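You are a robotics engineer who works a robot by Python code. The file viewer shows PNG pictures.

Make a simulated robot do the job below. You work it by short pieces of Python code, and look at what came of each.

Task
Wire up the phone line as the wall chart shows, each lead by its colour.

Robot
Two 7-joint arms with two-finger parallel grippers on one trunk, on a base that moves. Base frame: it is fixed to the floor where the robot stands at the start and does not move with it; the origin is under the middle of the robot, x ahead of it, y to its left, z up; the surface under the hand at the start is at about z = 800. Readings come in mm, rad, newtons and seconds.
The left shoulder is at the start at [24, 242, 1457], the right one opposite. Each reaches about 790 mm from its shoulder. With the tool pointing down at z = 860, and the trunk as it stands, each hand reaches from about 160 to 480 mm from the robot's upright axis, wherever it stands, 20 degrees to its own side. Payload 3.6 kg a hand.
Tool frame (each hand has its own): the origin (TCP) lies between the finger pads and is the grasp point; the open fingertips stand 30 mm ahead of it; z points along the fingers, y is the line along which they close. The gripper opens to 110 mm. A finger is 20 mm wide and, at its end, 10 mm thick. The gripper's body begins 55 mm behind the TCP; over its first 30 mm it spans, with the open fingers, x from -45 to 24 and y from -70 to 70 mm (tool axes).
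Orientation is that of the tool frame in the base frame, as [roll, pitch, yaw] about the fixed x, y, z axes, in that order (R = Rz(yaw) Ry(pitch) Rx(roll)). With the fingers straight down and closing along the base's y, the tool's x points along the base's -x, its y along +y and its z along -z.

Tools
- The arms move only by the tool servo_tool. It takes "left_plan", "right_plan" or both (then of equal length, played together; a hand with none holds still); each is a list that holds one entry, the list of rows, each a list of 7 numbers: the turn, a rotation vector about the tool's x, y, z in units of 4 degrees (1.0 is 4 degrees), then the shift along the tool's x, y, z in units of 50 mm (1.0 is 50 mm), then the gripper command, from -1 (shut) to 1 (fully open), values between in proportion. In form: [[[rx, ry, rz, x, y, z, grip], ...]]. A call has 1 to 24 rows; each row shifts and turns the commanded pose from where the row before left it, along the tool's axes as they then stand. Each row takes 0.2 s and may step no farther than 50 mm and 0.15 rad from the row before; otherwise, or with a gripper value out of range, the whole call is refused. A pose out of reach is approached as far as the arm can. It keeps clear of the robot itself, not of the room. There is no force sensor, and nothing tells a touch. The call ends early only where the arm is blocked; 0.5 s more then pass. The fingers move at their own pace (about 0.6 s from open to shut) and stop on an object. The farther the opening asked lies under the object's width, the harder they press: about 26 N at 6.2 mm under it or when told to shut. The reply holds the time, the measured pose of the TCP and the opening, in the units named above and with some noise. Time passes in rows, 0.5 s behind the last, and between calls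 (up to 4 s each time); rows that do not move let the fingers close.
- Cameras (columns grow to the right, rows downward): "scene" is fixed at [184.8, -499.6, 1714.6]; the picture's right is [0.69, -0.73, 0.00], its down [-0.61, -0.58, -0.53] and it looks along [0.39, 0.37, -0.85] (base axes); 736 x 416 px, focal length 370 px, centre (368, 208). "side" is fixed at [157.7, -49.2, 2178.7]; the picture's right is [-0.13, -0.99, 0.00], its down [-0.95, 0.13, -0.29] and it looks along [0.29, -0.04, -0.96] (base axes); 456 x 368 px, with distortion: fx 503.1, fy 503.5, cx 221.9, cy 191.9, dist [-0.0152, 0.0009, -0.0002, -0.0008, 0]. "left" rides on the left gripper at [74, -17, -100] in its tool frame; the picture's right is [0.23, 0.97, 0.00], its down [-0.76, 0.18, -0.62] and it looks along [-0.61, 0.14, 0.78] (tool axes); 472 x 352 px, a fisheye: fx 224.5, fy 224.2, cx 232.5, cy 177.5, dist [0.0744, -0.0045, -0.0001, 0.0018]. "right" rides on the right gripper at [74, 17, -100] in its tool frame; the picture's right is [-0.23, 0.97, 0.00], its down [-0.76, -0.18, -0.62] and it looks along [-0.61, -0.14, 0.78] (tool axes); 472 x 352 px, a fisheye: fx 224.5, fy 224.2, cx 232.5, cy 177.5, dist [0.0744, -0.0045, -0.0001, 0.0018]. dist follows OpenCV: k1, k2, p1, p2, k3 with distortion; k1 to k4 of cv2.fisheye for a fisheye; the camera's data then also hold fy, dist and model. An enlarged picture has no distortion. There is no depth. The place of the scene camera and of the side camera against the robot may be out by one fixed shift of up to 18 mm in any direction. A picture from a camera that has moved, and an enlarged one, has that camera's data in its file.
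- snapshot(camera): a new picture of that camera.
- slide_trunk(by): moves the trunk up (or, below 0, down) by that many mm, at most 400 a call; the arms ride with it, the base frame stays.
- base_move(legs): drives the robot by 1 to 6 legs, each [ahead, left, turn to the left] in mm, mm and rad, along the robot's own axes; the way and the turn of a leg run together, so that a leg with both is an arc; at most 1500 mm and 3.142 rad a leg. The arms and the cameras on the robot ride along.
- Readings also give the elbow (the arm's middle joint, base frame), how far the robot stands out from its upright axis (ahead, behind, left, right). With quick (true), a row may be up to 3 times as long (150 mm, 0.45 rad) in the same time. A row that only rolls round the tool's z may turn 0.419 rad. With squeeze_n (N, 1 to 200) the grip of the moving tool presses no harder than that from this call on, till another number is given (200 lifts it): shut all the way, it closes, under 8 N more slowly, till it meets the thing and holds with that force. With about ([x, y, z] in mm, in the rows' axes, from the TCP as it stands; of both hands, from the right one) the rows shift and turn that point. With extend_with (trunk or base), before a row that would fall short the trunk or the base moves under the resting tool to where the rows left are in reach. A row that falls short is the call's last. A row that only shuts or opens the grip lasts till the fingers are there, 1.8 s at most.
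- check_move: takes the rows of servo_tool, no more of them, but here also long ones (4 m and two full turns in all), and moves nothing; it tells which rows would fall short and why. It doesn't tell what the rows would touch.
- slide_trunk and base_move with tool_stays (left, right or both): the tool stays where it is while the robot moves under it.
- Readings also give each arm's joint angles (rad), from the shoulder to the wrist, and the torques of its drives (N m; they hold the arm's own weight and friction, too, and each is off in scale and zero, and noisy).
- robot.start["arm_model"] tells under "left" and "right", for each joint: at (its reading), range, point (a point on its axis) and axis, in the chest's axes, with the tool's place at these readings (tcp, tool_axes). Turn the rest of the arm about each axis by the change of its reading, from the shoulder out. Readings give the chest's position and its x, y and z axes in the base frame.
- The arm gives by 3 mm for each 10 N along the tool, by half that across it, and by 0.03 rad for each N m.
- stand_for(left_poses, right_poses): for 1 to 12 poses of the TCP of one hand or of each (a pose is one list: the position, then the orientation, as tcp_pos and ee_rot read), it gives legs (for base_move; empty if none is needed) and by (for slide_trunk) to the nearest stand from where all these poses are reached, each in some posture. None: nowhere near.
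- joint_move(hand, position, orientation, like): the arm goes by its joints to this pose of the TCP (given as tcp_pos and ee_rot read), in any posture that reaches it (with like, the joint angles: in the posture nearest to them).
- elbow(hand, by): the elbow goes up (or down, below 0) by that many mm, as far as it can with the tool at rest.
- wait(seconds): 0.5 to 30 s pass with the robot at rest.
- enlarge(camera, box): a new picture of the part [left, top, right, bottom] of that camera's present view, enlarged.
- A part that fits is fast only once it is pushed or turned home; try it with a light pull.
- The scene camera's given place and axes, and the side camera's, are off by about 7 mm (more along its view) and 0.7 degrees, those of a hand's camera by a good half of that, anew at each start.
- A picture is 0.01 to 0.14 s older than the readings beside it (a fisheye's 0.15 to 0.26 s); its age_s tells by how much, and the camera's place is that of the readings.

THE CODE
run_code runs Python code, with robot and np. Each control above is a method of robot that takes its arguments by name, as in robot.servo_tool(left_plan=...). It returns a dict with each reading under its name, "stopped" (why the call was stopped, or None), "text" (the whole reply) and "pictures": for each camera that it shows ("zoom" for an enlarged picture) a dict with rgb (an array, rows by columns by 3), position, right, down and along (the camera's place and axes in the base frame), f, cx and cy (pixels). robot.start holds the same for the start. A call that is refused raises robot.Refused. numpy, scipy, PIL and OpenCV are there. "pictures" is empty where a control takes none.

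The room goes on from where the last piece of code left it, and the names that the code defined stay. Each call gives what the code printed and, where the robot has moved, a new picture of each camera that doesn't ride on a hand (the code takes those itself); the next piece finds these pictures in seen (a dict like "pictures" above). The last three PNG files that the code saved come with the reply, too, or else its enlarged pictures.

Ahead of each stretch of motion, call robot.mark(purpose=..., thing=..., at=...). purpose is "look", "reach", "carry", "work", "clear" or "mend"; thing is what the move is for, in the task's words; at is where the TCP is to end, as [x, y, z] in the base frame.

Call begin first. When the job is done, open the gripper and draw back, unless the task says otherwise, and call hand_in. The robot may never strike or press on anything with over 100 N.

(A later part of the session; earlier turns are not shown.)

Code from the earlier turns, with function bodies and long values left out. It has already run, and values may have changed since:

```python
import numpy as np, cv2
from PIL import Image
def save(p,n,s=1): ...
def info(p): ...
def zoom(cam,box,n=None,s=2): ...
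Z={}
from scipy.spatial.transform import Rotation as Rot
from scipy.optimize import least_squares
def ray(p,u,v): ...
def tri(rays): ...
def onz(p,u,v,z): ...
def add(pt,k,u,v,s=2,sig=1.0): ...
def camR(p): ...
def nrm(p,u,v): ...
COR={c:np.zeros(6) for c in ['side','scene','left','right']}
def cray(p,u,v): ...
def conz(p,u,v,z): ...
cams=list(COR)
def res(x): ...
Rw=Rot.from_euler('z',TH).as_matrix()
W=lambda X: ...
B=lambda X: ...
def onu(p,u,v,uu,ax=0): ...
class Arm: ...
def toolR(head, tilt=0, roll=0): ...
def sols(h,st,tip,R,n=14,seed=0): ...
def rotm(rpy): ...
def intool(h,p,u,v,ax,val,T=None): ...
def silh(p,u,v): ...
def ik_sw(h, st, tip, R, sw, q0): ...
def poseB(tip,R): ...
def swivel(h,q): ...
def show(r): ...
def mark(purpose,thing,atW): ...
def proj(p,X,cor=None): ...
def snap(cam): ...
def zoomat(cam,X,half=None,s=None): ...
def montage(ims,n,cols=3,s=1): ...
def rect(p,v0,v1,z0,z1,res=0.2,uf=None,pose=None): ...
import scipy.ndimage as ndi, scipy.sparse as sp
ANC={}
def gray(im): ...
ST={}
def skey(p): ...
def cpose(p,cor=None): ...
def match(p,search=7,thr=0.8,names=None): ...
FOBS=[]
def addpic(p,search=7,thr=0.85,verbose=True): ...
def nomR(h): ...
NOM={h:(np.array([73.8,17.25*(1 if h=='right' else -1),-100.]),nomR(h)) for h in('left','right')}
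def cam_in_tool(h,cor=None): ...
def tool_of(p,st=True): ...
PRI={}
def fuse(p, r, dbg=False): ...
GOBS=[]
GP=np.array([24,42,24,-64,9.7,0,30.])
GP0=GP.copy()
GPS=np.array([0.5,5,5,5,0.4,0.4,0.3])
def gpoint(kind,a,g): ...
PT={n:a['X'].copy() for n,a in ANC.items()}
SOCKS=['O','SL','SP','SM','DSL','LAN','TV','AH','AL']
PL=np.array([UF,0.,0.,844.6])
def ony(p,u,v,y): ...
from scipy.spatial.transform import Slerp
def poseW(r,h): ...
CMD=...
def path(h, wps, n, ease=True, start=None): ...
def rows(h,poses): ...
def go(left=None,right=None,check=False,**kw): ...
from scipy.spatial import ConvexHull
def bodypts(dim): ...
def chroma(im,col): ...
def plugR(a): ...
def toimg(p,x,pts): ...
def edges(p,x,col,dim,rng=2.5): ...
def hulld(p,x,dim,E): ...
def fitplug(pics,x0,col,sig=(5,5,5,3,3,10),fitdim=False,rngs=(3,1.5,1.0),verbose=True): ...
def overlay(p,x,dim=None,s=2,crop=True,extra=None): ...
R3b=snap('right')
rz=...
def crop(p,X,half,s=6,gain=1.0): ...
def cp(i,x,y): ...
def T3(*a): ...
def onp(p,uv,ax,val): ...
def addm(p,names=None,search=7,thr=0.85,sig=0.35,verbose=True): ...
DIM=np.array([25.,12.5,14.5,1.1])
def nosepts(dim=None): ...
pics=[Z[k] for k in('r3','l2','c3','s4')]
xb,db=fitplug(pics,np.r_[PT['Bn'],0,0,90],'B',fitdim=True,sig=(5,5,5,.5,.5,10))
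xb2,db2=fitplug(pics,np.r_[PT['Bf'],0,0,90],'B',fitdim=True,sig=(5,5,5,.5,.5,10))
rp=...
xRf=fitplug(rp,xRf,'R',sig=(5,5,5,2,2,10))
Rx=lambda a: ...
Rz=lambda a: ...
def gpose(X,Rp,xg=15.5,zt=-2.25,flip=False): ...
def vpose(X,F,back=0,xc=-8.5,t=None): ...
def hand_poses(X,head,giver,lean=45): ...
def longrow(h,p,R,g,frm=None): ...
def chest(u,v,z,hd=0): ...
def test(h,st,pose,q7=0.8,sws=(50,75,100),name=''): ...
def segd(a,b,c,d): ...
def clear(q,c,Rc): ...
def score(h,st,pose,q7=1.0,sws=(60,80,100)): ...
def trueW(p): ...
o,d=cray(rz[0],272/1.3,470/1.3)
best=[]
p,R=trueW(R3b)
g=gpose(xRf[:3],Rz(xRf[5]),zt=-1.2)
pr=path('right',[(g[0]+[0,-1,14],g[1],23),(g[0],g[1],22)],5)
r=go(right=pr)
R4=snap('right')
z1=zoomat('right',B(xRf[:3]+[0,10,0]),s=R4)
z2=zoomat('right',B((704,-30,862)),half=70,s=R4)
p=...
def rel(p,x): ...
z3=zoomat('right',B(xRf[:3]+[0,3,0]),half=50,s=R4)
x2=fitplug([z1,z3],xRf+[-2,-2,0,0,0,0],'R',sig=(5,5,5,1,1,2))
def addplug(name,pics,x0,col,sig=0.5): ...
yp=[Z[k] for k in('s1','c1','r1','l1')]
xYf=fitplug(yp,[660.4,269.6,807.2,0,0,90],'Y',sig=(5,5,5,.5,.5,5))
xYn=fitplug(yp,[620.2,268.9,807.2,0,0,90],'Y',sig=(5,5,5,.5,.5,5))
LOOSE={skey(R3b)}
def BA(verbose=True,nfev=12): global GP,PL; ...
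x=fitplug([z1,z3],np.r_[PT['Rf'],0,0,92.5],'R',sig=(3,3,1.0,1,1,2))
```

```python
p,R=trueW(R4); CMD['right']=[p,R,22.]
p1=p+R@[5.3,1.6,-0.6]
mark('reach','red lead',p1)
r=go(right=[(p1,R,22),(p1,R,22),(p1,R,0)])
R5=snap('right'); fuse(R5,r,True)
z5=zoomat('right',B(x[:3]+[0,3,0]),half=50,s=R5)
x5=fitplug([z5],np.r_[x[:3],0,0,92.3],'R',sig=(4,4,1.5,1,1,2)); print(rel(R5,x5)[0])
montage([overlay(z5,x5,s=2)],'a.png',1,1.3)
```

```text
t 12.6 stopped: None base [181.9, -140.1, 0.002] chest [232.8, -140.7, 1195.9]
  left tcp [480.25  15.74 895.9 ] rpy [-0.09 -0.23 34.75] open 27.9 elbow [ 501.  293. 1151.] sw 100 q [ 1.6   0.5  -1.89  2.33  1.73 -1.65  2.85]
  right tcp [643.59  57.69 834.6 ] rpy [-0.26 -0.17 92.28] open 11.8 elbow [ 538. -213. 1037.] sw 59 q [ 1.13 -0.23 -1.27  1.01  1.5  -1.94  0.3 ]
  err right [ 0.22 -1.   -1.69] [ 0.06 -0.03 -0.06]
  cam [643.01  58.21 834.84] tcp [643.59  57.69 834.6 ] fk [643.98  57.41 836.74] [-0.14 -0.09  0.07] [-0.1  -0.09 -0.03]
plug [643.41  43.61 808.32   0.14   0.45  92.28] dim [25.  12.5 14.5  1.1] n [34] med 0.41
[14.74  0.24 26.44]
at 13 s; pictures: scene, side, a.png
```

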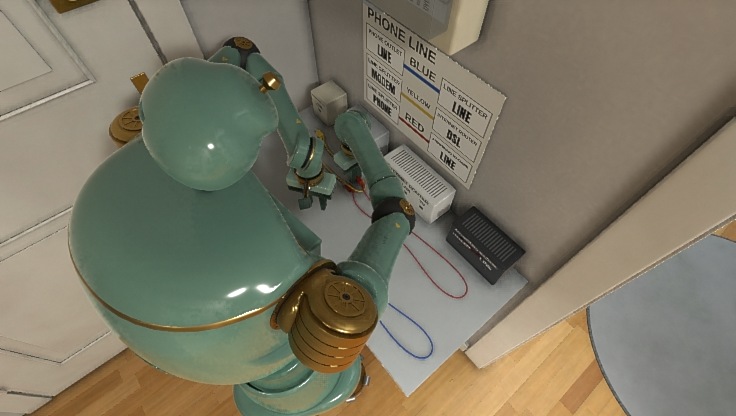

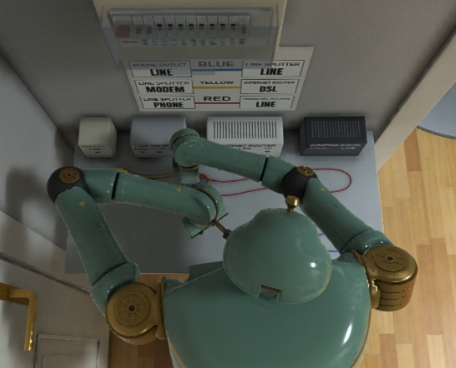

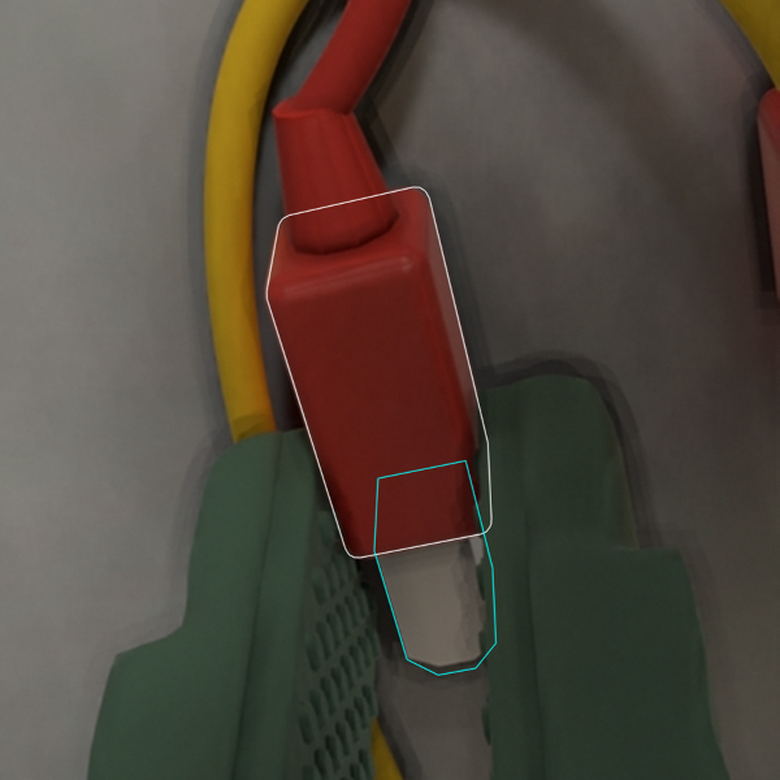

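```python
def settle(l,n=1): return l+[l[-1]]*n
def resync(h,r,p=None):
    t,R=poseW(r,h)
    if p is not None: t=0.5*(t+W(tool_of(p,False)[0]))
    CMD[h][0]=t; CMD[h][1]=R
OFF=np.array([14.8,0,26.6])
resync('right',r,R5); CMD['right'][2]=0
XH=np.array([625,-20,880.]); Rp,F=hand_poses(XH,0,'right')
RG=Rp@toolR(0); pG=XH-RG@OFF
p0,R0_,_=CMD['right']
pr=path('right',[(p0+[-2,-2,28],R0_,0),(p0+[-10,-30,55],Rz(62)@Rx(12)@toolR(0),0),(pG,RG,0)],16)
mark('carry','red lead',pG)
r=go(right=pr)
```

```text
t 16.2 stopped: None base [181.9, -140.1, 0.002] chest [231.8, -140.2, 1194.4]
  left tcp [480.25  15.74 896.  ] rpy [-0.09 -0.23 34.75] open 27.9 elbow [ 501.  293. 1151.] sw 100 q [ 1.6   0.5  -1.89  2.33  1.73 -1.65  2.85]
  right tcp [639.28 -38.46 901.3 ] rpy [45.13  0.29  0.13] open 11.8 elbow [ 492. -406.  951.] sw 43 q [ 0.72  0.35 -0.81  1.84  1.49 -1.48  1.51]
  err right [-0.52  0.35  2.49] [0.13 0.29 0.13]
at 16 s; pictures: scene, side
```

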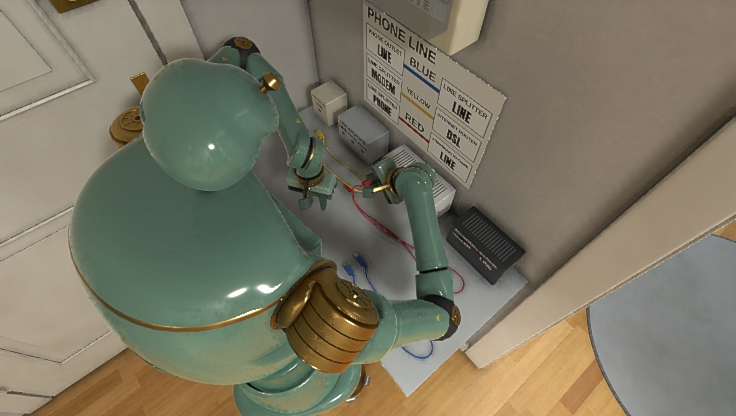

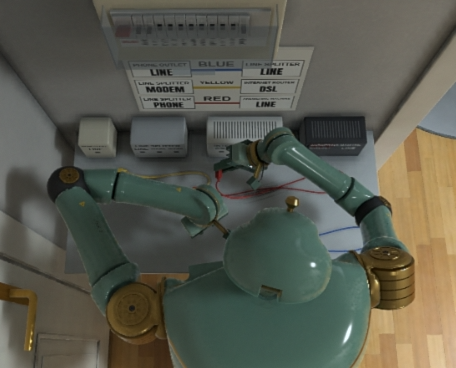

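```python
a=zoom('side',[90,120,370,260]); save(a,'a.png',3)
b=zoomat('scene',B((620,20,830))); save(b,'b.png',2)
R6=snap('right'); fuse(R6,r,True); save(R6,'c.png',2)
```

```text
cam [638.98 -38.88 901.31] tcp [639.28 -38.46 901.3 ] fk [638.28 -37.21 901.96] [ 0.06 -0.07  0.05] [ 0.05 -0.02  0.03]
at 16 s; pictures: a.png, b.png, c.png
```

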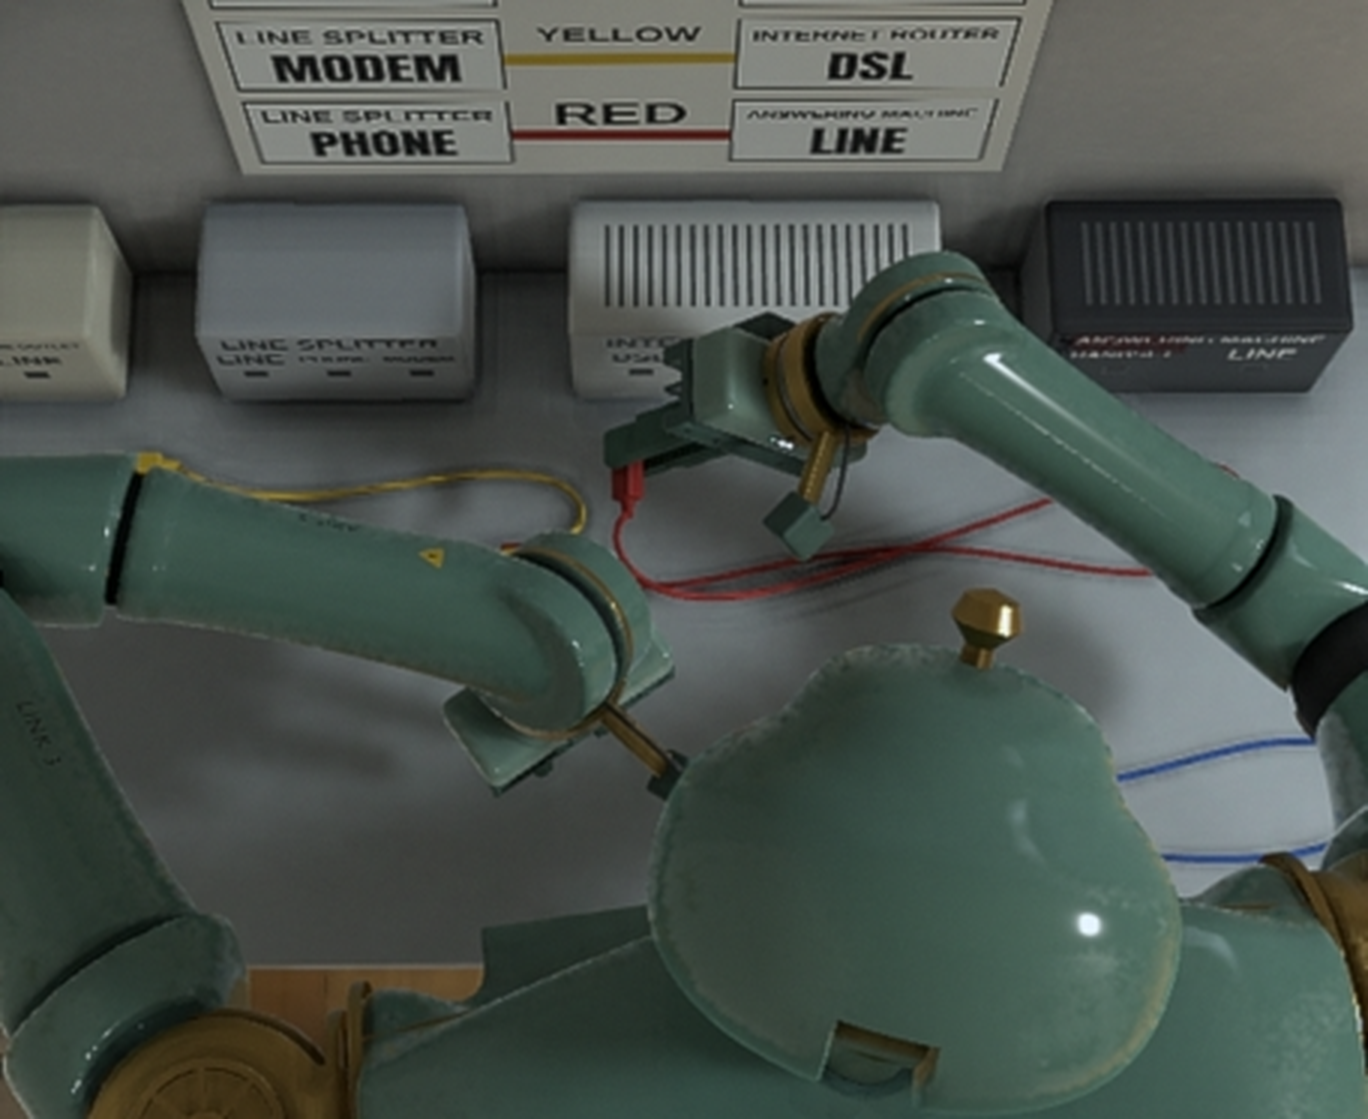

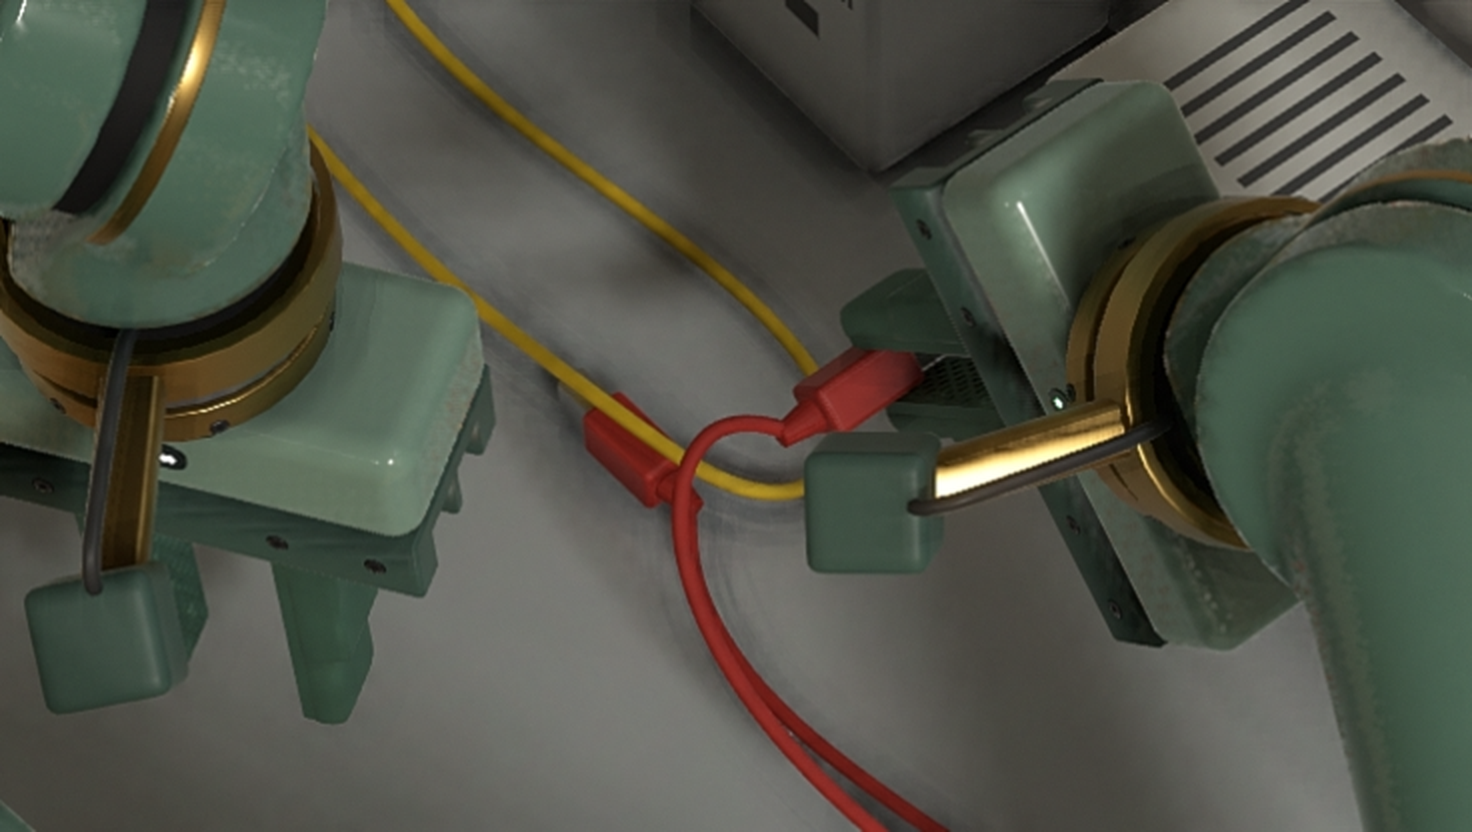

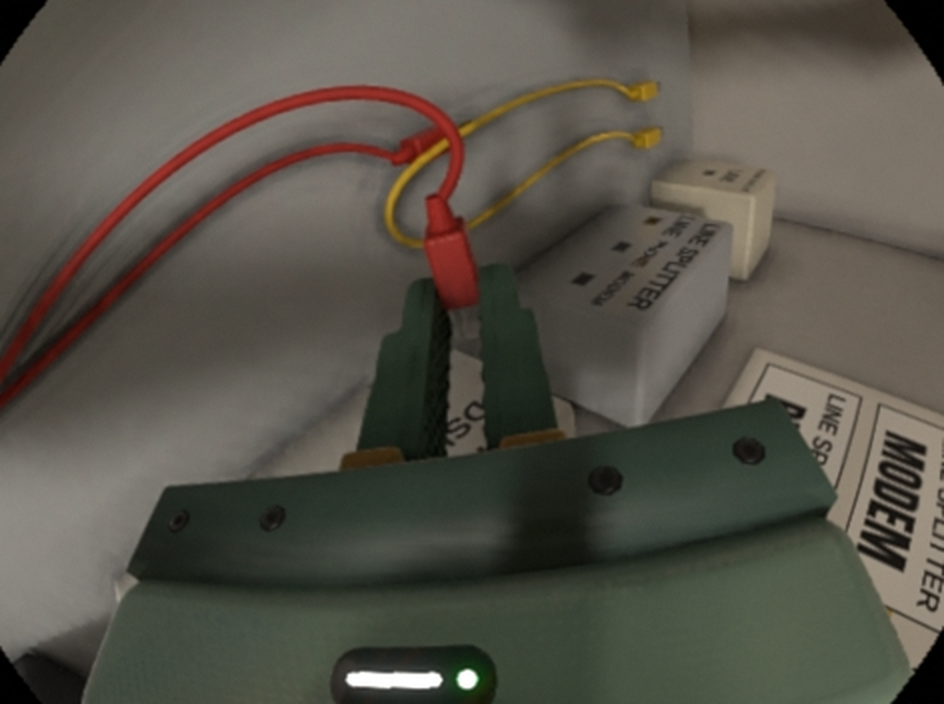

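```python
for p in [zoomat('right',B((703,140,860)),half=55,s=R6),zoomat('right',B((703,322,860)),s=R6)]: addm(p)
zg=zoomat('right',B(XH),half=45,s=R6)
def plug_in_tool(p,off,Rrel,col,sig=(3,3,1.2,1,1.5,1)):
    t,R=trueW(p); Rp=R@Rrel
    # fit in the tool frame: priors along tool axes
    x=np.r_[t+R@off,Rot.from_matrix(Rp).as_euler('xyz',degrees=True)]; y=np.zeros(6)
    mk=lambda y:np.r_[t+R@(off+y[:3]),Rot.from_matrix(R@Rot.from_rotvec(y[3:],degrees=True).as_matrix()@Rrel).as_euler('xyz',degrees=True)]
    for rng in(3,1.5,1):
        E,sc=edges(p,mk(y),col,DIM,rng)
        s=least_squares(lambda y:np.r_[hulld(p,mk(y),DIM,E)/max(.15*sc,.5),y/np.array(sig)],y,loss='cauchy'); y=s.x
    print('in tool',off+y[:3],'rot',y[3:],'n',len(E),'med',np.median(np.abs(s.fun)).round(2))
    return off+y[:3],Rot.from_rotvec(y[3:],degrees=True).as_matrix()@Rrel,mk(y)
OFF,RREL,xg=plug_in_tool(zg,OFF,toolR(0).T,'R',sig=(3,0.3,1.0,0.5,2,0.5))
mark('carry','red lead',pG)
r=show(robot.base_move(legs=[[-26.0,-75.0,float(np.radians(17.3))]],tool_stays='right')); print(W(r['chest position']),r['chest axes'])
```

```text
right SL(-4.1,2.2,0.99) SP(-3.1,1.4,0.98) SM(-2.1,0.7,0.99) St1(-4.4,2.0,0.96) St2(-3.2,1.3,0.94) St3(-2.4,0.7,0.93) Su1(-4.5,1.8,0.96) Su2(-3.6,1.3,0.97) Su3(-2.7,0.7,0.93)
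right St1(-4.5,2.0,0.96) Su1(-4.6,1.8,0.97)
in tool [14.66  0.17 26.38] rot [-0.11  0.86 -0.69] n 32 med 0.17
t 19.1 stopped: None base [164.6, -218.7, 0.3] chest [214.5, -203.0, 1193.9]
  left tcp [425.03  13.59 895.4 ] rpy [-0.15 -0.23 51.77] open 27.9 elbow [ 364.  288. 1152.] sw 100 q [ 1.6   0.5  -1.89  2.33  1.73 -1.65  2.85]
  right tcp [638.31 -39.5  902.2 ] rpy [44.78  0.23 -0.15] open 11.8 elbow [ 551. -435.  950.] sw 44 q [ 0.63  0.48 -0.72  1.97  1.32 -1.42  1.73]
[ 239.86 -172.3  1193.9 ] [[0.9468, 0.2895, -0.1407], [-0.2924, 0.9563, 0.0002], [0.1347, 0.0409, 0.99]]
at 19 s; pictures: scene, side, 101_zoom.png, 102_zoom.png, 103_zoom.png
```

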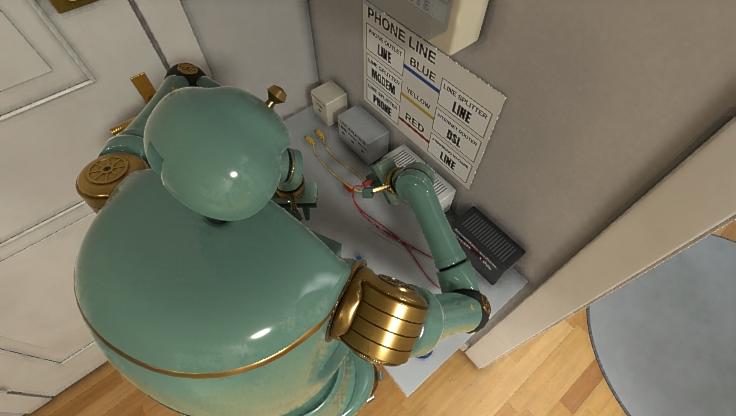

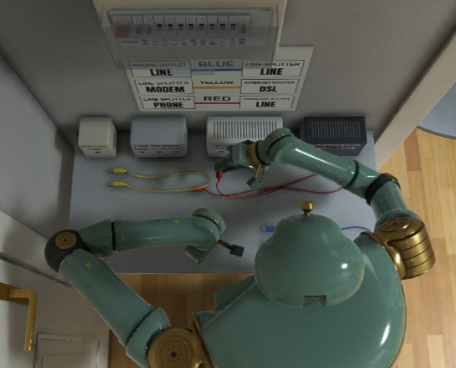

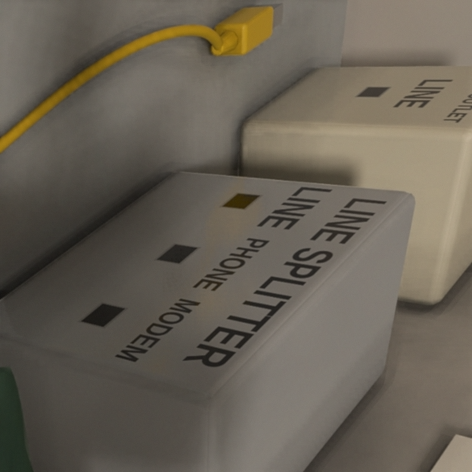

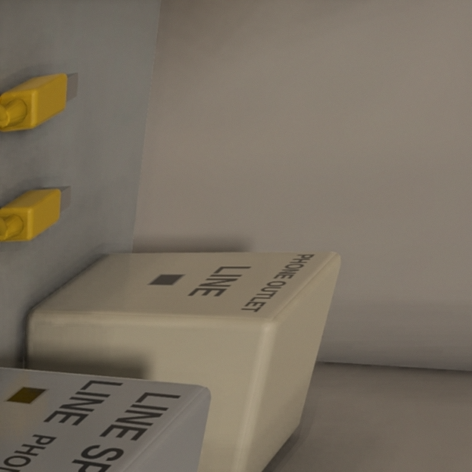

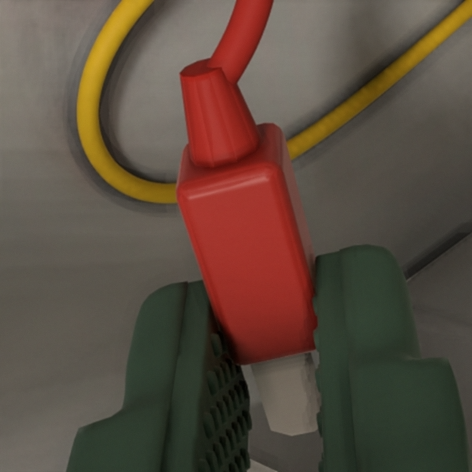

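```python
for h in('left','right'): resync(h,r)
def plugpose(h,r,off,rrel,p=None):
    t,R=poseW(r,h)
    if p is not None: t=0.5*(t+W(tool_of(p,False)[0]))
    return t+R@off,R@rrel
R7=snap('right'); fuse(R7,r,True)
X,Rp=plugpose('right',r,OFF,RREL,R7); F=Rp@Rx(-90); print(X,Rot.from_matrix(F).as_euler('xyz',degrees=True))
v=vpose(X,F,22,xc=-8); print(v[0])
mid=Slerp([0,1],Rot.from_matrix([CMD['left'][1],v[1]]))([0.65]).as_matrix()[0]
pl=settle(path('left',[((545,40,930),mid,28),(v[0],v[1],28)],12))
go(left=pl,check=True)
mark('reach','red lead',v[0])
r=go(left=pl)
def look2(r,X,col):
    L=snap('left');R=snap('right'); fuse(L,r,True); fuse(R,r,True)
    return zoomat('left',B(X),half=45,s=L),zoomat('right',B(X),half=45,s=R)
zl,zr=look2(r,X,'R')
xW=np.r_[X,Rot.from_matrix(Rp).as_euler('xyz',degrees=True)]
montage([overlay(zl,xW,crop=False),overlay(zr,xW,crop=False)],'a.png',2)
```

```text
cam [638.81 -40.56 903.78] tcp [638.31 -39.5  902.2 ] fk [637.4  -39.34 902.37] [-0.03  0.05  0.02] [-0.05  0.02  0.04]
[623.88 -21.29 884.44] [-45.1    0.35   0.95]
[605.99  10.29 916.31]
every row is in reach
t 22.1 stopped: None base [164.6, -218.6, 0.3] chest [214.9, -202.5, 1193.9]
  left tcp [606.53  10.98 916.6 ] rpy [-45.7   -7.85   9.48] open 27.9 elbow [ 321.  293. 1065.] sw 78 q [ 1.22  0.58 -1.37  1.69  2.01 -1.08  0.84]
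  right tcp [638.58 -39.26 901.9 ] rpy [44.78  0.23 -0.15] open 11.8 elbow [ 551. -435.  950.] sw 44 q [ 0.63  0.48 -0.72  1.97  1.32 -1.42  1.73]
  err left [0.54 0.69 0.29] [-0.06  0.23 -0.02]
  cam [607.15  11.91 916.22] tcp [606.53  10.98 916.6 ] fk [606.33  10.43 915.47] [0.11 0.1  0.01] [ 0.12  0.04 -0.1 ]
  cam [639.11 -40.34 903.39] tcp [638.58 -39.26 901.9 ] fk [637.66 -39.06 902.15] [-0.    0.01  0.01] [-0.04 -0.   -0.  ]
at 22 s; pictures: scene, side, a.png
```

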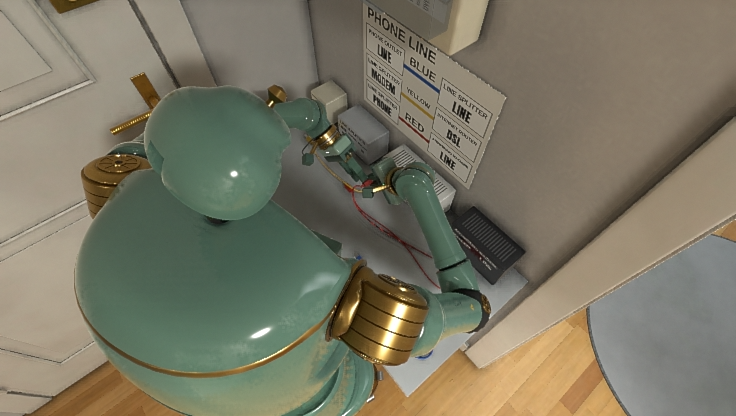

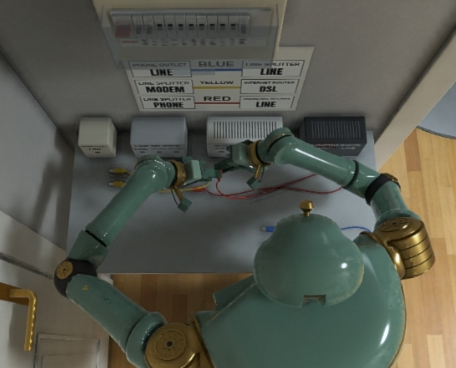

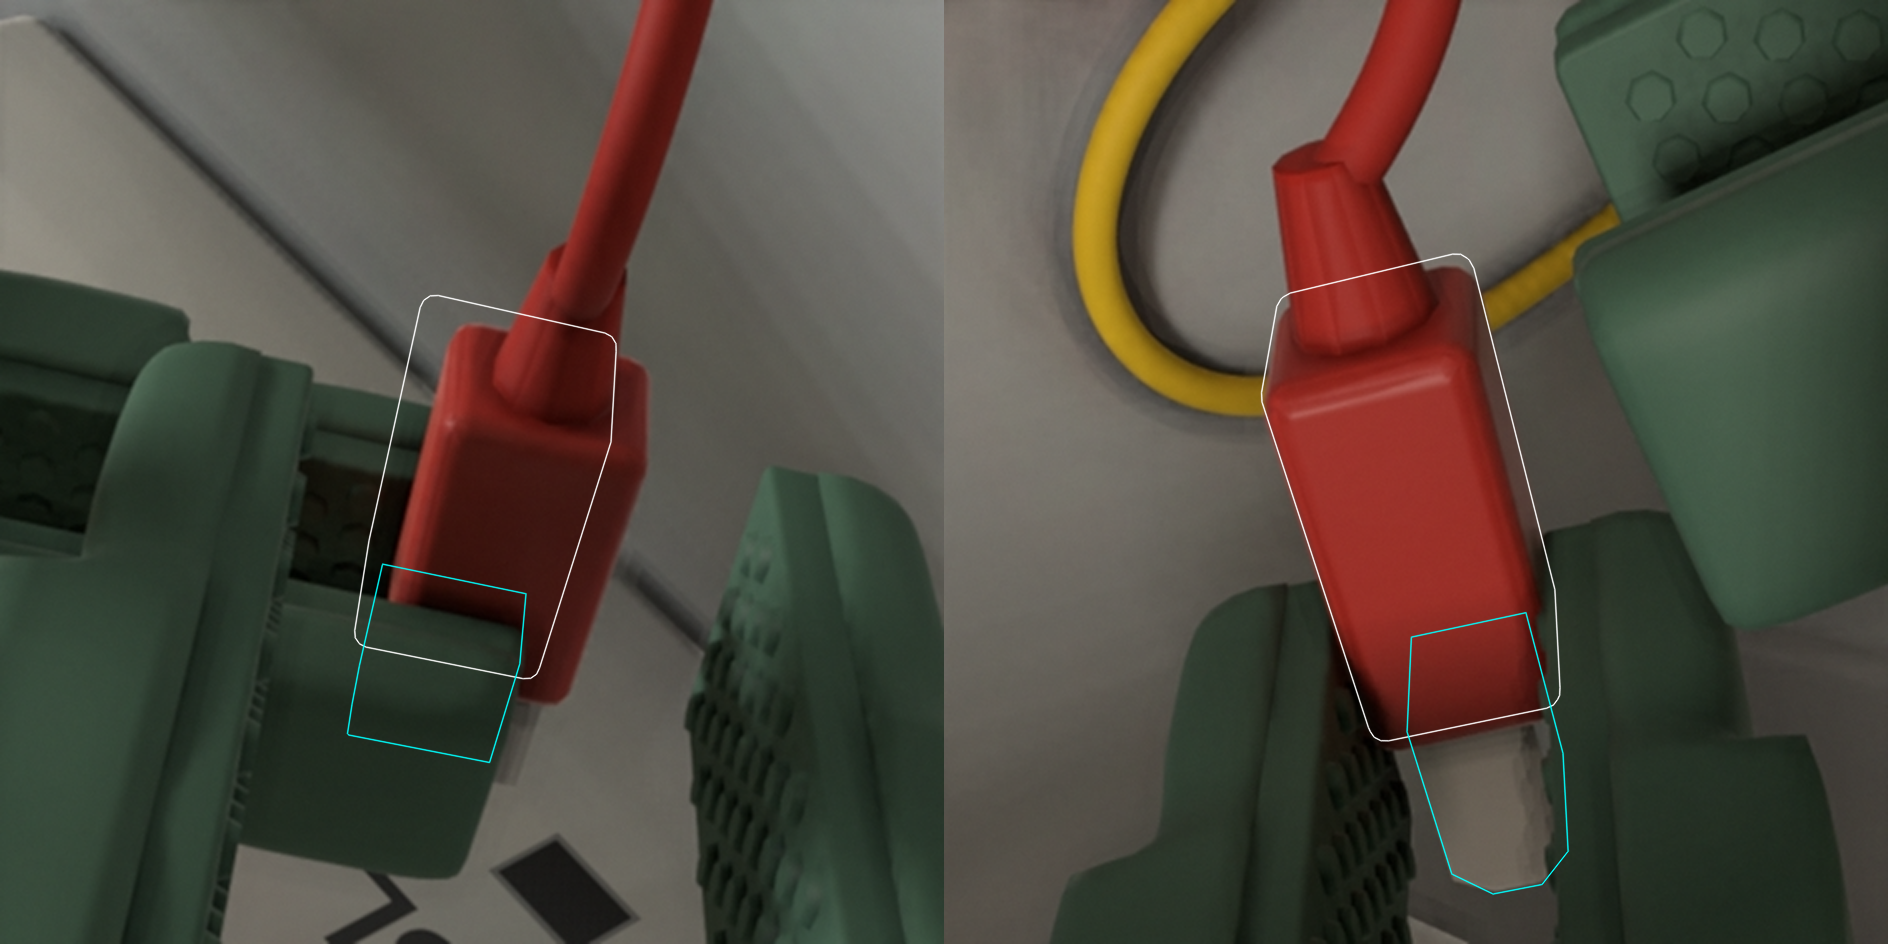

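```python
def vfit(zv,zg,off,rrel,col,corners=(),opening=27.9,draw=True):
    # place of the plug (held by G) in V's tool frame
    tv,Rv=trueW(zv); tg,Rg=trueW(zg); X0=tg+Rg@off; Rp=Rg@rrel; y=np.zeros(6)
    mk=lambda y:np.r_[X0+y[:3],Rot.from_matrix(Rot.from_rotvec(y[3:],degrees=True).as_matrix()@Rp).as_euler('xyz',degrees=True)]
    def fin(y,a): return tv+Rv@gpoint('tip',(*a,opening),GP)-y[:3]
    for rng in(4,2,1):
        E,sc=edges(zv,mk(y),col,DIM,rng)
        def f(y):
            o=[hulld(zv,mk(y),DIM,E)/max(.15*sc,.5),y[:3]/2.0,y[3:]/0.7]
            for a,uv in corners: o.append((proj(zg,B(fin(y,a)))-np.array(uv))/(0.25*sc))
            return np.concatenate(o)
        s=least_squares(f,y,loss='cauchy'); y=s.x
    x=mk(y); print('shift',y,'n',len(E),'med',np.median(np.abs(s.fun)).round(2),s.fun[len(E)+6:])
    o,Rr=Rv.T@(x[:3]-tv),Rv.T@plugR(x[3:6])
    if draw:
        ex=[]
        for sy in(1,-1):
            q=[tv+Rv@[sx*GP[4],sy*(opening/2+GP[5]),z]-y[:3] for sx,z in((1,30),(-1,30),(-1,10),(1,10))]; ex.append((q,(255,255,0)))
        montage([overlay(zv,x,crop=False),overlay(zg,np.r_[X0,x[3:]],crop=False,extra=ex)],'a.png',2)
    return o,Rr
OFF,RREL,xg=plug_in_tool(zr,OFF,toolR(0).T,'R',sig=(3,0.3,1.0,0.5,2,0.5))
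o,Rr=vfit(zl,zr,OFF,RREL,'R',corners=[((1,1),(613/2,62/2))]); print(o)
def vgoal(giver,t=None,xc=-8):
    # wanted place and turn of the plug in V's tool frame
    sg=1 if giver=='right' else -1; Rp=Rx(sg*90); p,R=vpose(np.zeros(3),np.eye(3),0,xc=xc,t=t); return -R.T@p,R.T@Rp
og,Rg_=vgoal('right'); print(og,np.degrees(cv2.Rodrigues(Rr@Rg_.T)[0].ravel()))
```

```text
in tool [14.46 -0.44 26.82] rot [5.31 0.56 0.01] n 32 med 0.38
shift [ 0.06  2.85 -0.96  2.95 -0.35 -0.22] n 28 med 0.24 [-0.68 -0.26]
[-7.54  1.52 47.86]
[-7.83  0.   25.66] [2.42 0.52 0.27]
at 22 s; pictures: a.png
```

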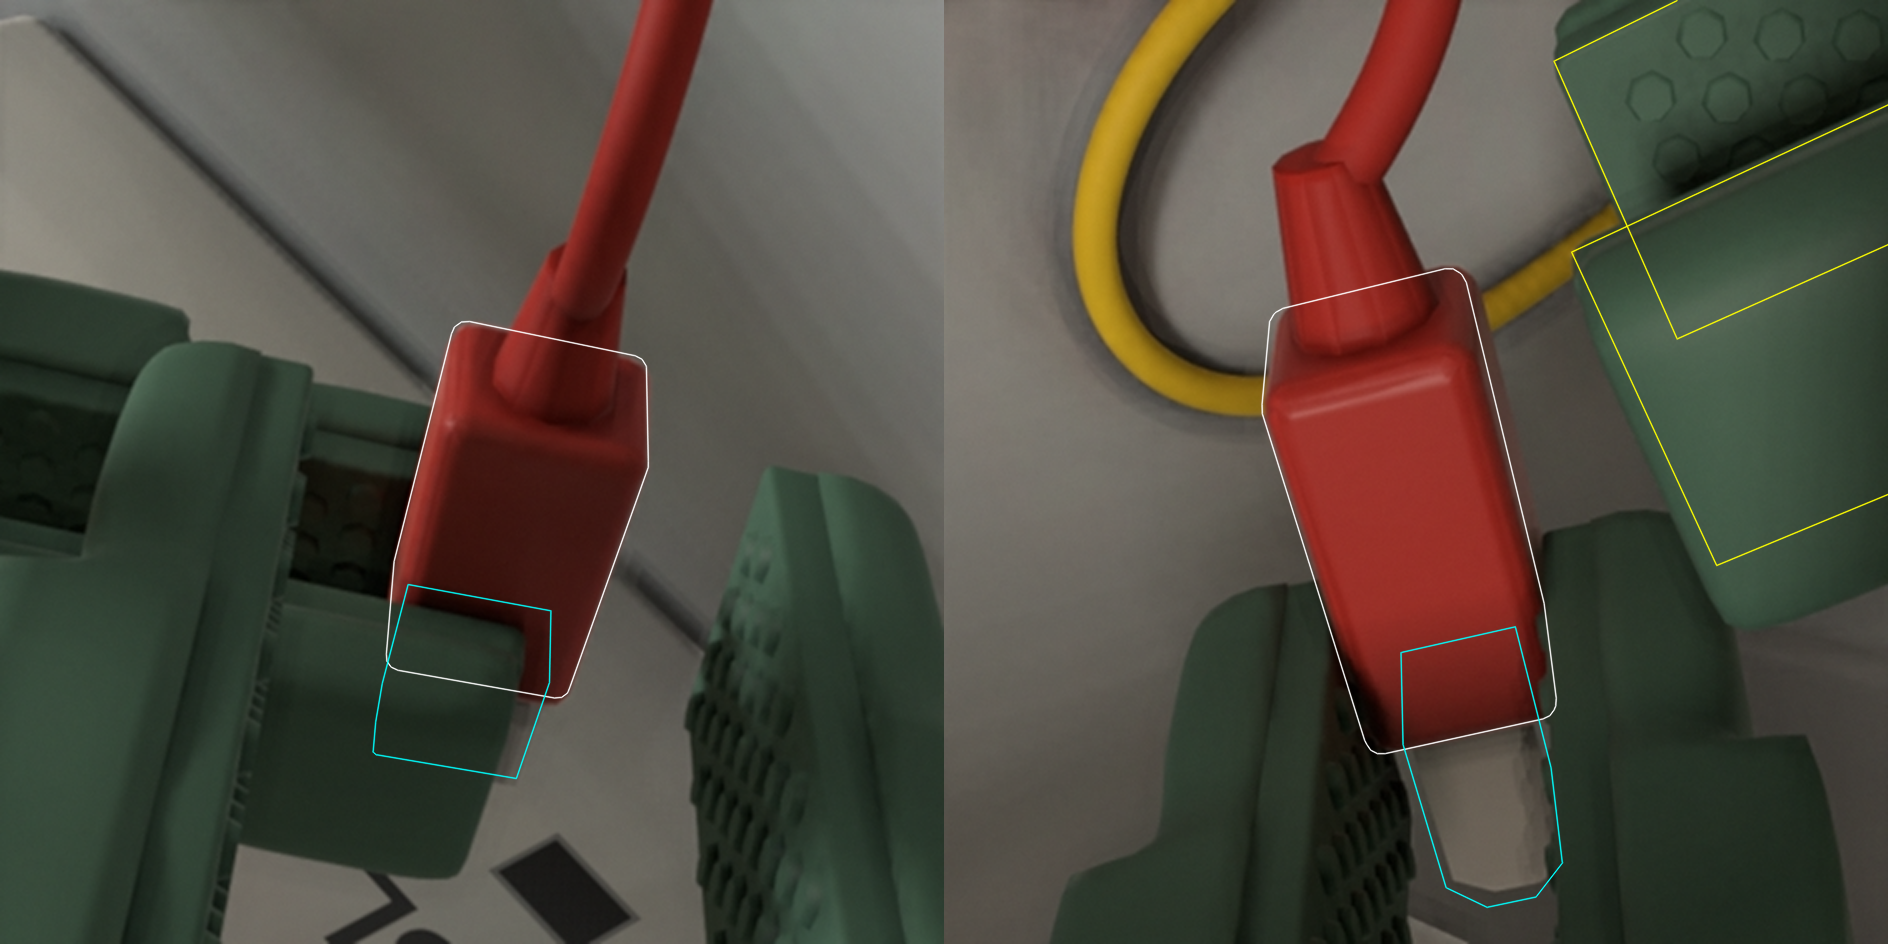

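```python
def rob(r,c=1.5): return np.sign(r)*c*np.sqrt(np.log1p((r/c)**2))
def plug_in_tool(p,off,Rrel,col,sig=(3,0.3,1.0,0.3,1.0,0.3),rngs=(3,1.5,1)):
    t,R=trueW(p); y=np.zeros(6)
    mk=lambda y:np.r_[t+R@(off+y[:3]),Rot.from_matrix(R@Rot.from_rotvec(y[3:],degrees=True).as_matrix()@Rrel).as_euler('xyz',degrees=True)]
    for rng in rngs:
        E,sc=edges(p,mk(y),col,DIM,rng)
        s=least_squares(lambda y:np.r_[rob(hulld(p,mk(y),DIM,E)/max(.2*sc,.5)),y/np.array(sig)],y); y=s.x
    print('in tool',off+y[:3],'rot',y[3:],'n',len(E),'med',np.median(np.abs(s.fun)).round(2))
    return off+y[:3],Rot.from_rotvec(y[3:],degrees=True).as_matrix()@Rrel,mk(y)
def vfit(zv,zg,off,rrel,col,corners=(),opening=27.9,draw=True):
    tv,Rv=trueW(zv); tg,Rg=trueW(zg); X0=tg+Rg@off; Rp=Rg@rrel; y=np.zeros(6)
    mk=lambda y:np.r_[X0+y[:3],Rot.from_matrix(Rot.from_rotvec(y[3:],degrees=True).as_matrix()@Rp).as_euler('xyz',degrees=True)]
    def fin(y,a): return tv+Rv@gpoint('tip',(*a,opening),GP)-y[:3]
    for rng in(4,2,1):
        E,sc=edges(zv,mk(y),col,DIM,rng)
        def f(y):
            o=[rob(hulld(zv,mk(y),DIM,E)/max(.2*sc,.5),1.5 if rng<3 else 6),y[:3]/1.8,y[3:]/0.4]
            for a,uv in corners: o.append((proj(zg,B(fin(y,a)))-np.array(uv))/(0.25*sc))
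            return np.concatenate(o)
        s=least_squares(f,y); y=s.x
    x=mk(y); print('shift',y,'n',len(E),'med',np.median(np.abs(s.fun)).round(2),s.fun[len(E)+6:])
    o,Rr=Rv.T@(x[:3]-tv),Rv.T@plugR(x[3:6])
    if draw:
        ex=[]
        for sy in(1,-1):
            q=[tv+Rv@[sx*GP[4],sy*(opening/2+GP[5]),z]-y[:3] for sx,z in((1,30),(-1,30),(-1,10),(1,10))]; ex.append((q,(255,255,0)))
        montage([overlay(zv,x,crop=False),overlay(zg,np.r_[X0,x[3:]],crop=False,extra=ex)],'a.png',2)
    return o,Rr
OFF,RREL,xg=plug_in_tool(zr,np.array([14.7,0,26.5]),toolR(0).T,'R')
o,Rr=vfit(zl,zr,OFF,RREL,'R',corners=[((1,1),(613/2,62/2))],draw=False); print(o,og,np.degrees(cv2.Rodrigues(Rr@Rg_.T)[0].ravel()))
# G's fingers begin at plug x = OFF[0]-10; keep 2.3 mm between the fingers
xc=OFF[0]-10-2.3-11.0; og,Rg_=vgoal('right',xc=xc); d=o-og; print(xc,d)
assert abs(d[0])<3 and abs(d[1])<3 and 18<d[2]<26
p,R,_=CMD['left']; p1=p+R@d
mark('reach','red lead',p1)
r=go(left=[(p+R@[d[0],d[1],8],R,27),(p+R@[d[0],d[1],17],R,25),(p1,R,24),(p1,R,24)])
zl,zr=look2(r,X,'R')
o,Rr=vfit(zl,zr,OFF,RREL,'R',opening=r['left_opening']); print(o,og)
```

```text
in tool [13.56 -0.44 28.36] rot [0.39 0.01 0.1 ] n 33 med 0.79
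shift [-0.46  1.8   0.2  -0.37 -0.14 -0.04] n 27 med 0.47 [-0.71  0.07]
[-7.93  1.5  47.87] [-7.83  0.   25.66] [0.91 0.62 0.88]
-9.741966654800603 [ 1.6   1.5  21.85]
t 23.8 stopped: None base [164.6, -218.6, 0.3] chest [215.0, -202.5, 1193.9]
  left tcp [608.47  -4.8  899.9 ] rpy [-45.35  -8.08   9.43] open 24.0 elbow [ 325.  285. 1056.] sw 77 q [ 1.2   0.54 -1.38  1.67  1.96 -1.05  0.84]
  right tcp [638.58 -39.26 901.8 ] rpy [44.78  0.23 -0.15] open 11.8 elbow [ 551. -435.  950.] sw 44 q [ 0.63  0.48 -0.72  1.97  1.32 -1.42  1.73]
  err left [-0.63 -0.83 -0.01] [ 0.32  0.06 -0.03]
  cam [608.96  -1.9  900.33] tcp [608.47  -4.8  899.9 ] fk [608.32  -3.64 900.21] [ 0.05  0.15 -0.11] [-0.06  0.05 -0.18]
  cam [639.21 -40.34 903.39] tcp [638.58 -39.26 901.8 ] fk [637.76 -39.04 902.15] [0.   0.01 0.01] [-0.04 -0.    0.  ]
shift [-4.93  0.78 -1.54 -0.09 -0.1  -0.14] n 27 med 0.85 []
[-5.81  0.38 27.97] [-9.53  0.   26.03]
at 24 s; pictures: scene, side, a.png
```

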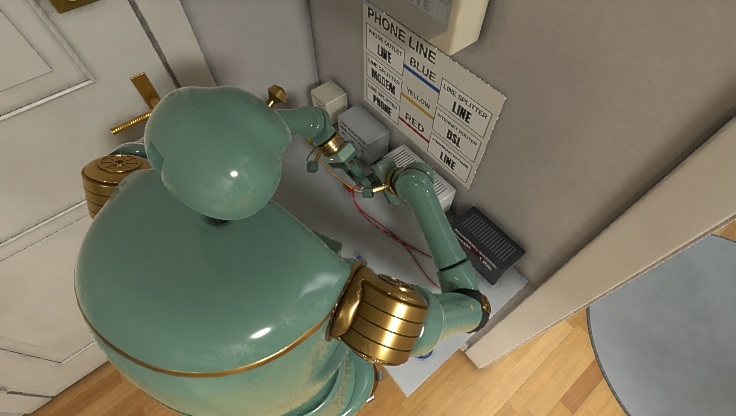

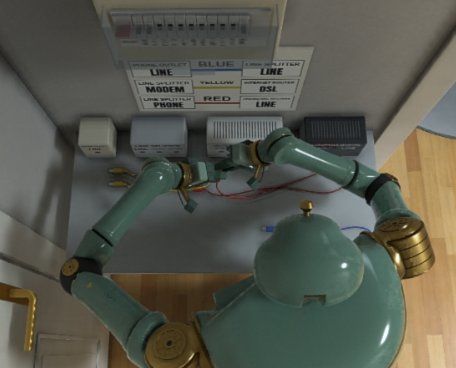

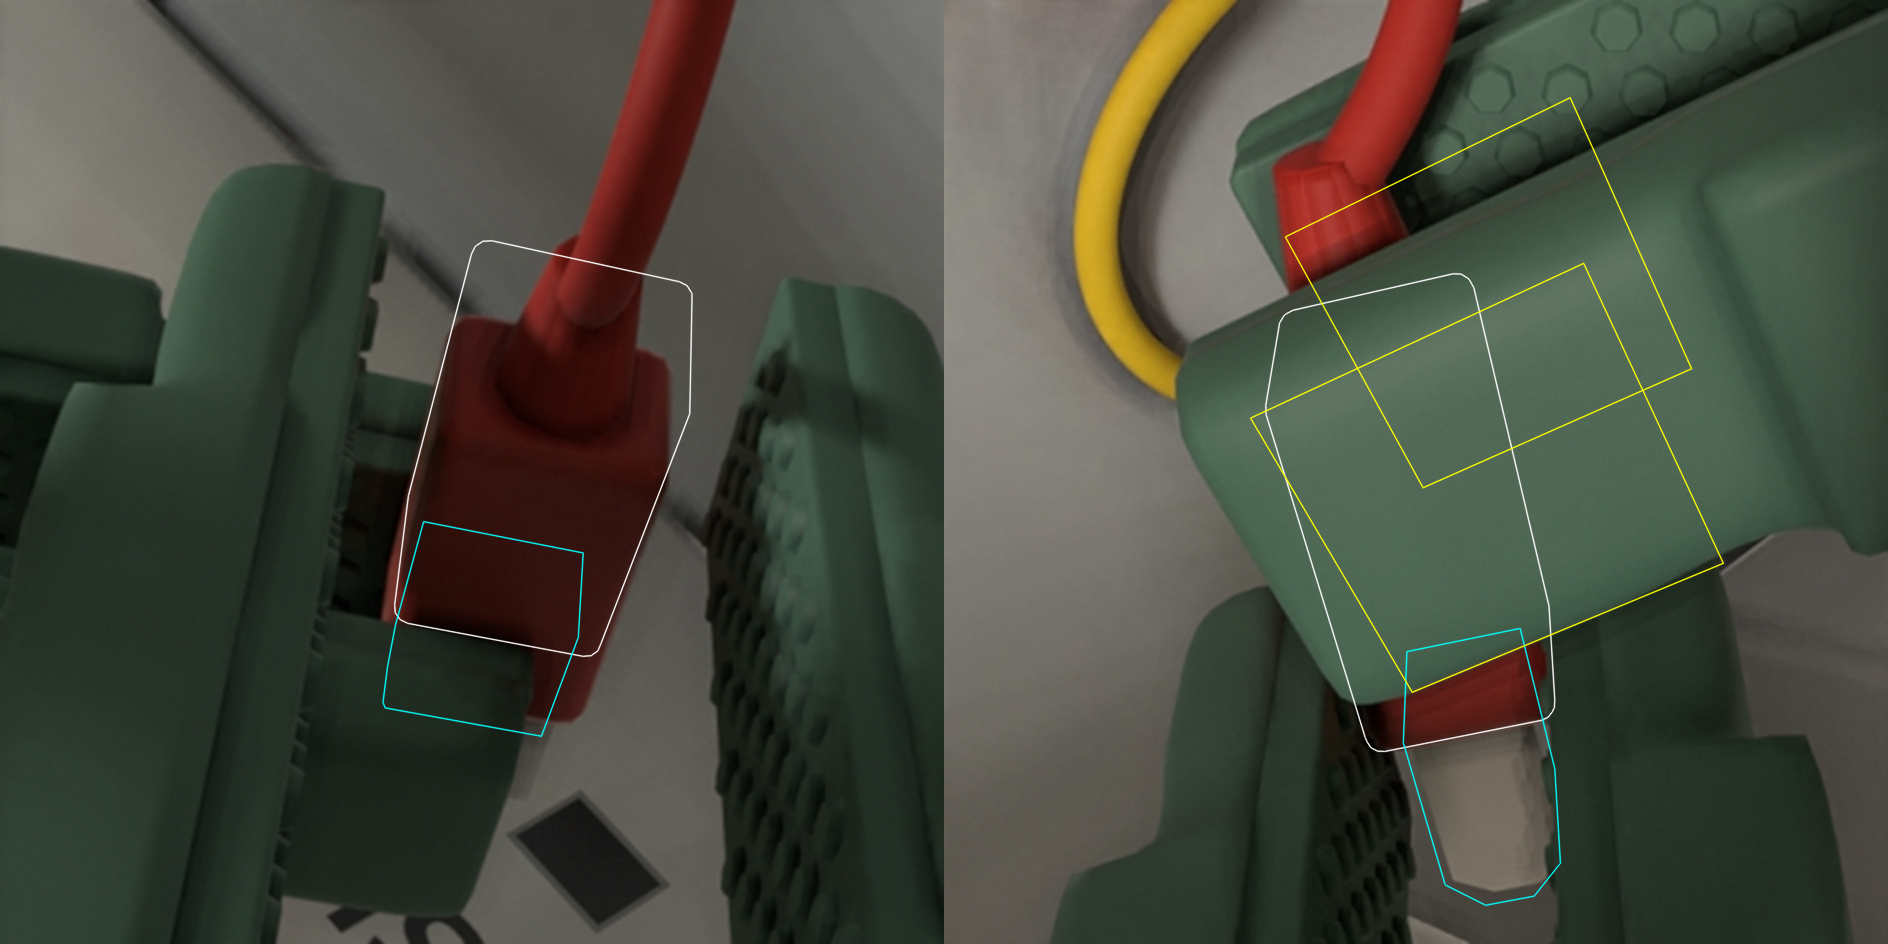

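```python
def chroma(im,col):
    im=cv2.GaussianBlur(im.astype(np.float32),(0,0),0.6); R_,G_,B_=im[...,0],im[...,1],im[...,2]; S=R_+G_+B_+25
    if col=='R': c=((R_-G_)-np.clip(G_-B_,0,None))/S*100
    elif col=='Y': c=(np.minimum(G_,R_)-B_)/S*100
    else: c=(B_-np.maximum(R_,G_))/S*200
    return np.clip(c,0,None)
def fingers(t,R,op):
    bx=[]
    for s in(1,-1):
        bx.append((t,R,np.array([-10.3,min(s*(op/2+.3),s*(op/2+11)),0]),np.array([10.3,max(s*(op/2+.3),s*(op/2+11)),30.5])))
        bx.append((t,R,np.array([-11.5,min(s*(op/2),s*(op/2+16)),-55]),np.array([11.5,max(s*(op/2),s*(op/2+16)),7])))
    return bx
def hidden(o,X,boxes):
    for t,R,lo,hi in boxes:
        a=R.T@(o-t); b=R.T@(X-t); d=b-a; d[np.abs(d)<1e-9]=1e-9
        t1=(lo-a)/d; t2=(hi-a)/d; tn=np.minimum(t1,t2).max(); tf=np.maximum(t1,t2).min()
        if tn<tf and tn<1.0 and tf>0: return True
    return False
OCC=[]
def edges(p,x,col,dim,rng=2.5):
    bp=bodypts(dim); P3=bp@plugR(x[3:6]).T+x[:3]; uv=toimg(p,x,bp); iv=ConvexHull(uv).vertices
    if p.get('_c')!=col: p['_C']=chroma(p['rgb'],col); p['_c']=col
    C=p['_C']; out=[]; o=W(cpose(p)[0])
    sc=p['f']/max((cpose(p)[1].T@(B(x[:3])-cpose(p)[0]))[2],1); n=max(rng*sc,4); ts=np.arange(-n-2,n+2,0.5)
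    cone=toimg(p,x,np.array([[-dim[0]/2-a,b*r_,c*r_] for a,r_ in((0,4.5),(12,3.5)) for b,c in((1,0),(-1,0),(0,1),(0,-1),(.7,.7),(-.7,.7),(.7,-.7),(-.7,-.7))])); ch=ConvexHull(cone).equations
    for ia,ib in zip(iv,np.roll(iv,-1)):
        a,b=uv[ia],uv[ib]; l=np.linalg.norm(b-a)
        if l<2.0*sc: continue
        nn=np.array([b[1]-a[1],a[0]-b[0]])/l
        for t in np.linspace(.06,.94,max(3,int(l/sc/1.0))):
            q=a+(b-a)*t
            if (ch[:,:2]@q+ch[:,2]).max()<0.4*sc: continue
            if OCC and hidden(o,P3[ia]+(P3[ib]-P3[ia])*t,OCC): continue
            pts=q+ts[:,None]*nn-0.5; pr=ndi.map_coordinates(C,[pts[:,1],pts[:,0]],order=1,cval=-1)
            ins=np.median(pr[:6]); lo=np.median(pr[-4:])
            if pr.min()<0 or ins<14 or lo>0.55*ins: continue
            th=(ins+lo)/2; j=np.where(pr<th)[0][0]-1
            if j<0: continue
            out.append(q+(ts[j]+0.5*(pr[j]-th)/max(pr[j]-pr[j+1],1e-6))*nn)
    p['_E']=np.array(out).reshape(-1,2)
    return p['_E'],sc
_ov=overlay
def overlay(p,x,dim=None,s=2,crop=True,extra=None):
    q=dict(p); q['rgb']=p['rgb'].copy()
    for u,v in p.get('_E',[]): cv2.circle(q['rgb'],(int(u),int(v)),1,(255,0,255),-1)
    return _ov(q,x,dim,s,crop,extra)
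def info(p): return {k:v for k,v in p.items() if k!='rgb' and k[0]!='_'}
OCC[:]=fingers(*trueW(zg),11.8)
OFF,RREL,xg=plug_in_tool(zg,np.array([14.7,0,26.5]),toolR(0).T,'R'); im0=overlay(zg,xg,crop=False)
OCC[:]=fingers(*trueW(zl),24)+fingers(*trueW(zr),11.8)
o,Rr=vfit(zl,zr,OFF,RREL,'R',corners=[((1,1),((1231-944)/2,178/2))],opening=24); print(o,og)
Image.fromarray(im0).save('b.png')
```

```text
in tool [12.87 -0.79 29.5 ] rot [ 0.72 -0.31  0.18] n 45 med 0.78
shift [-0.89  1.59  1.17  0.29 -0.18  0.1 ] n 44 med 0.73 [ 0.2  -0.36]
[-10.88   0.1   26.92] [-9.53  0.   26.03]
at 24 s; pictures: a.png, b.png
```

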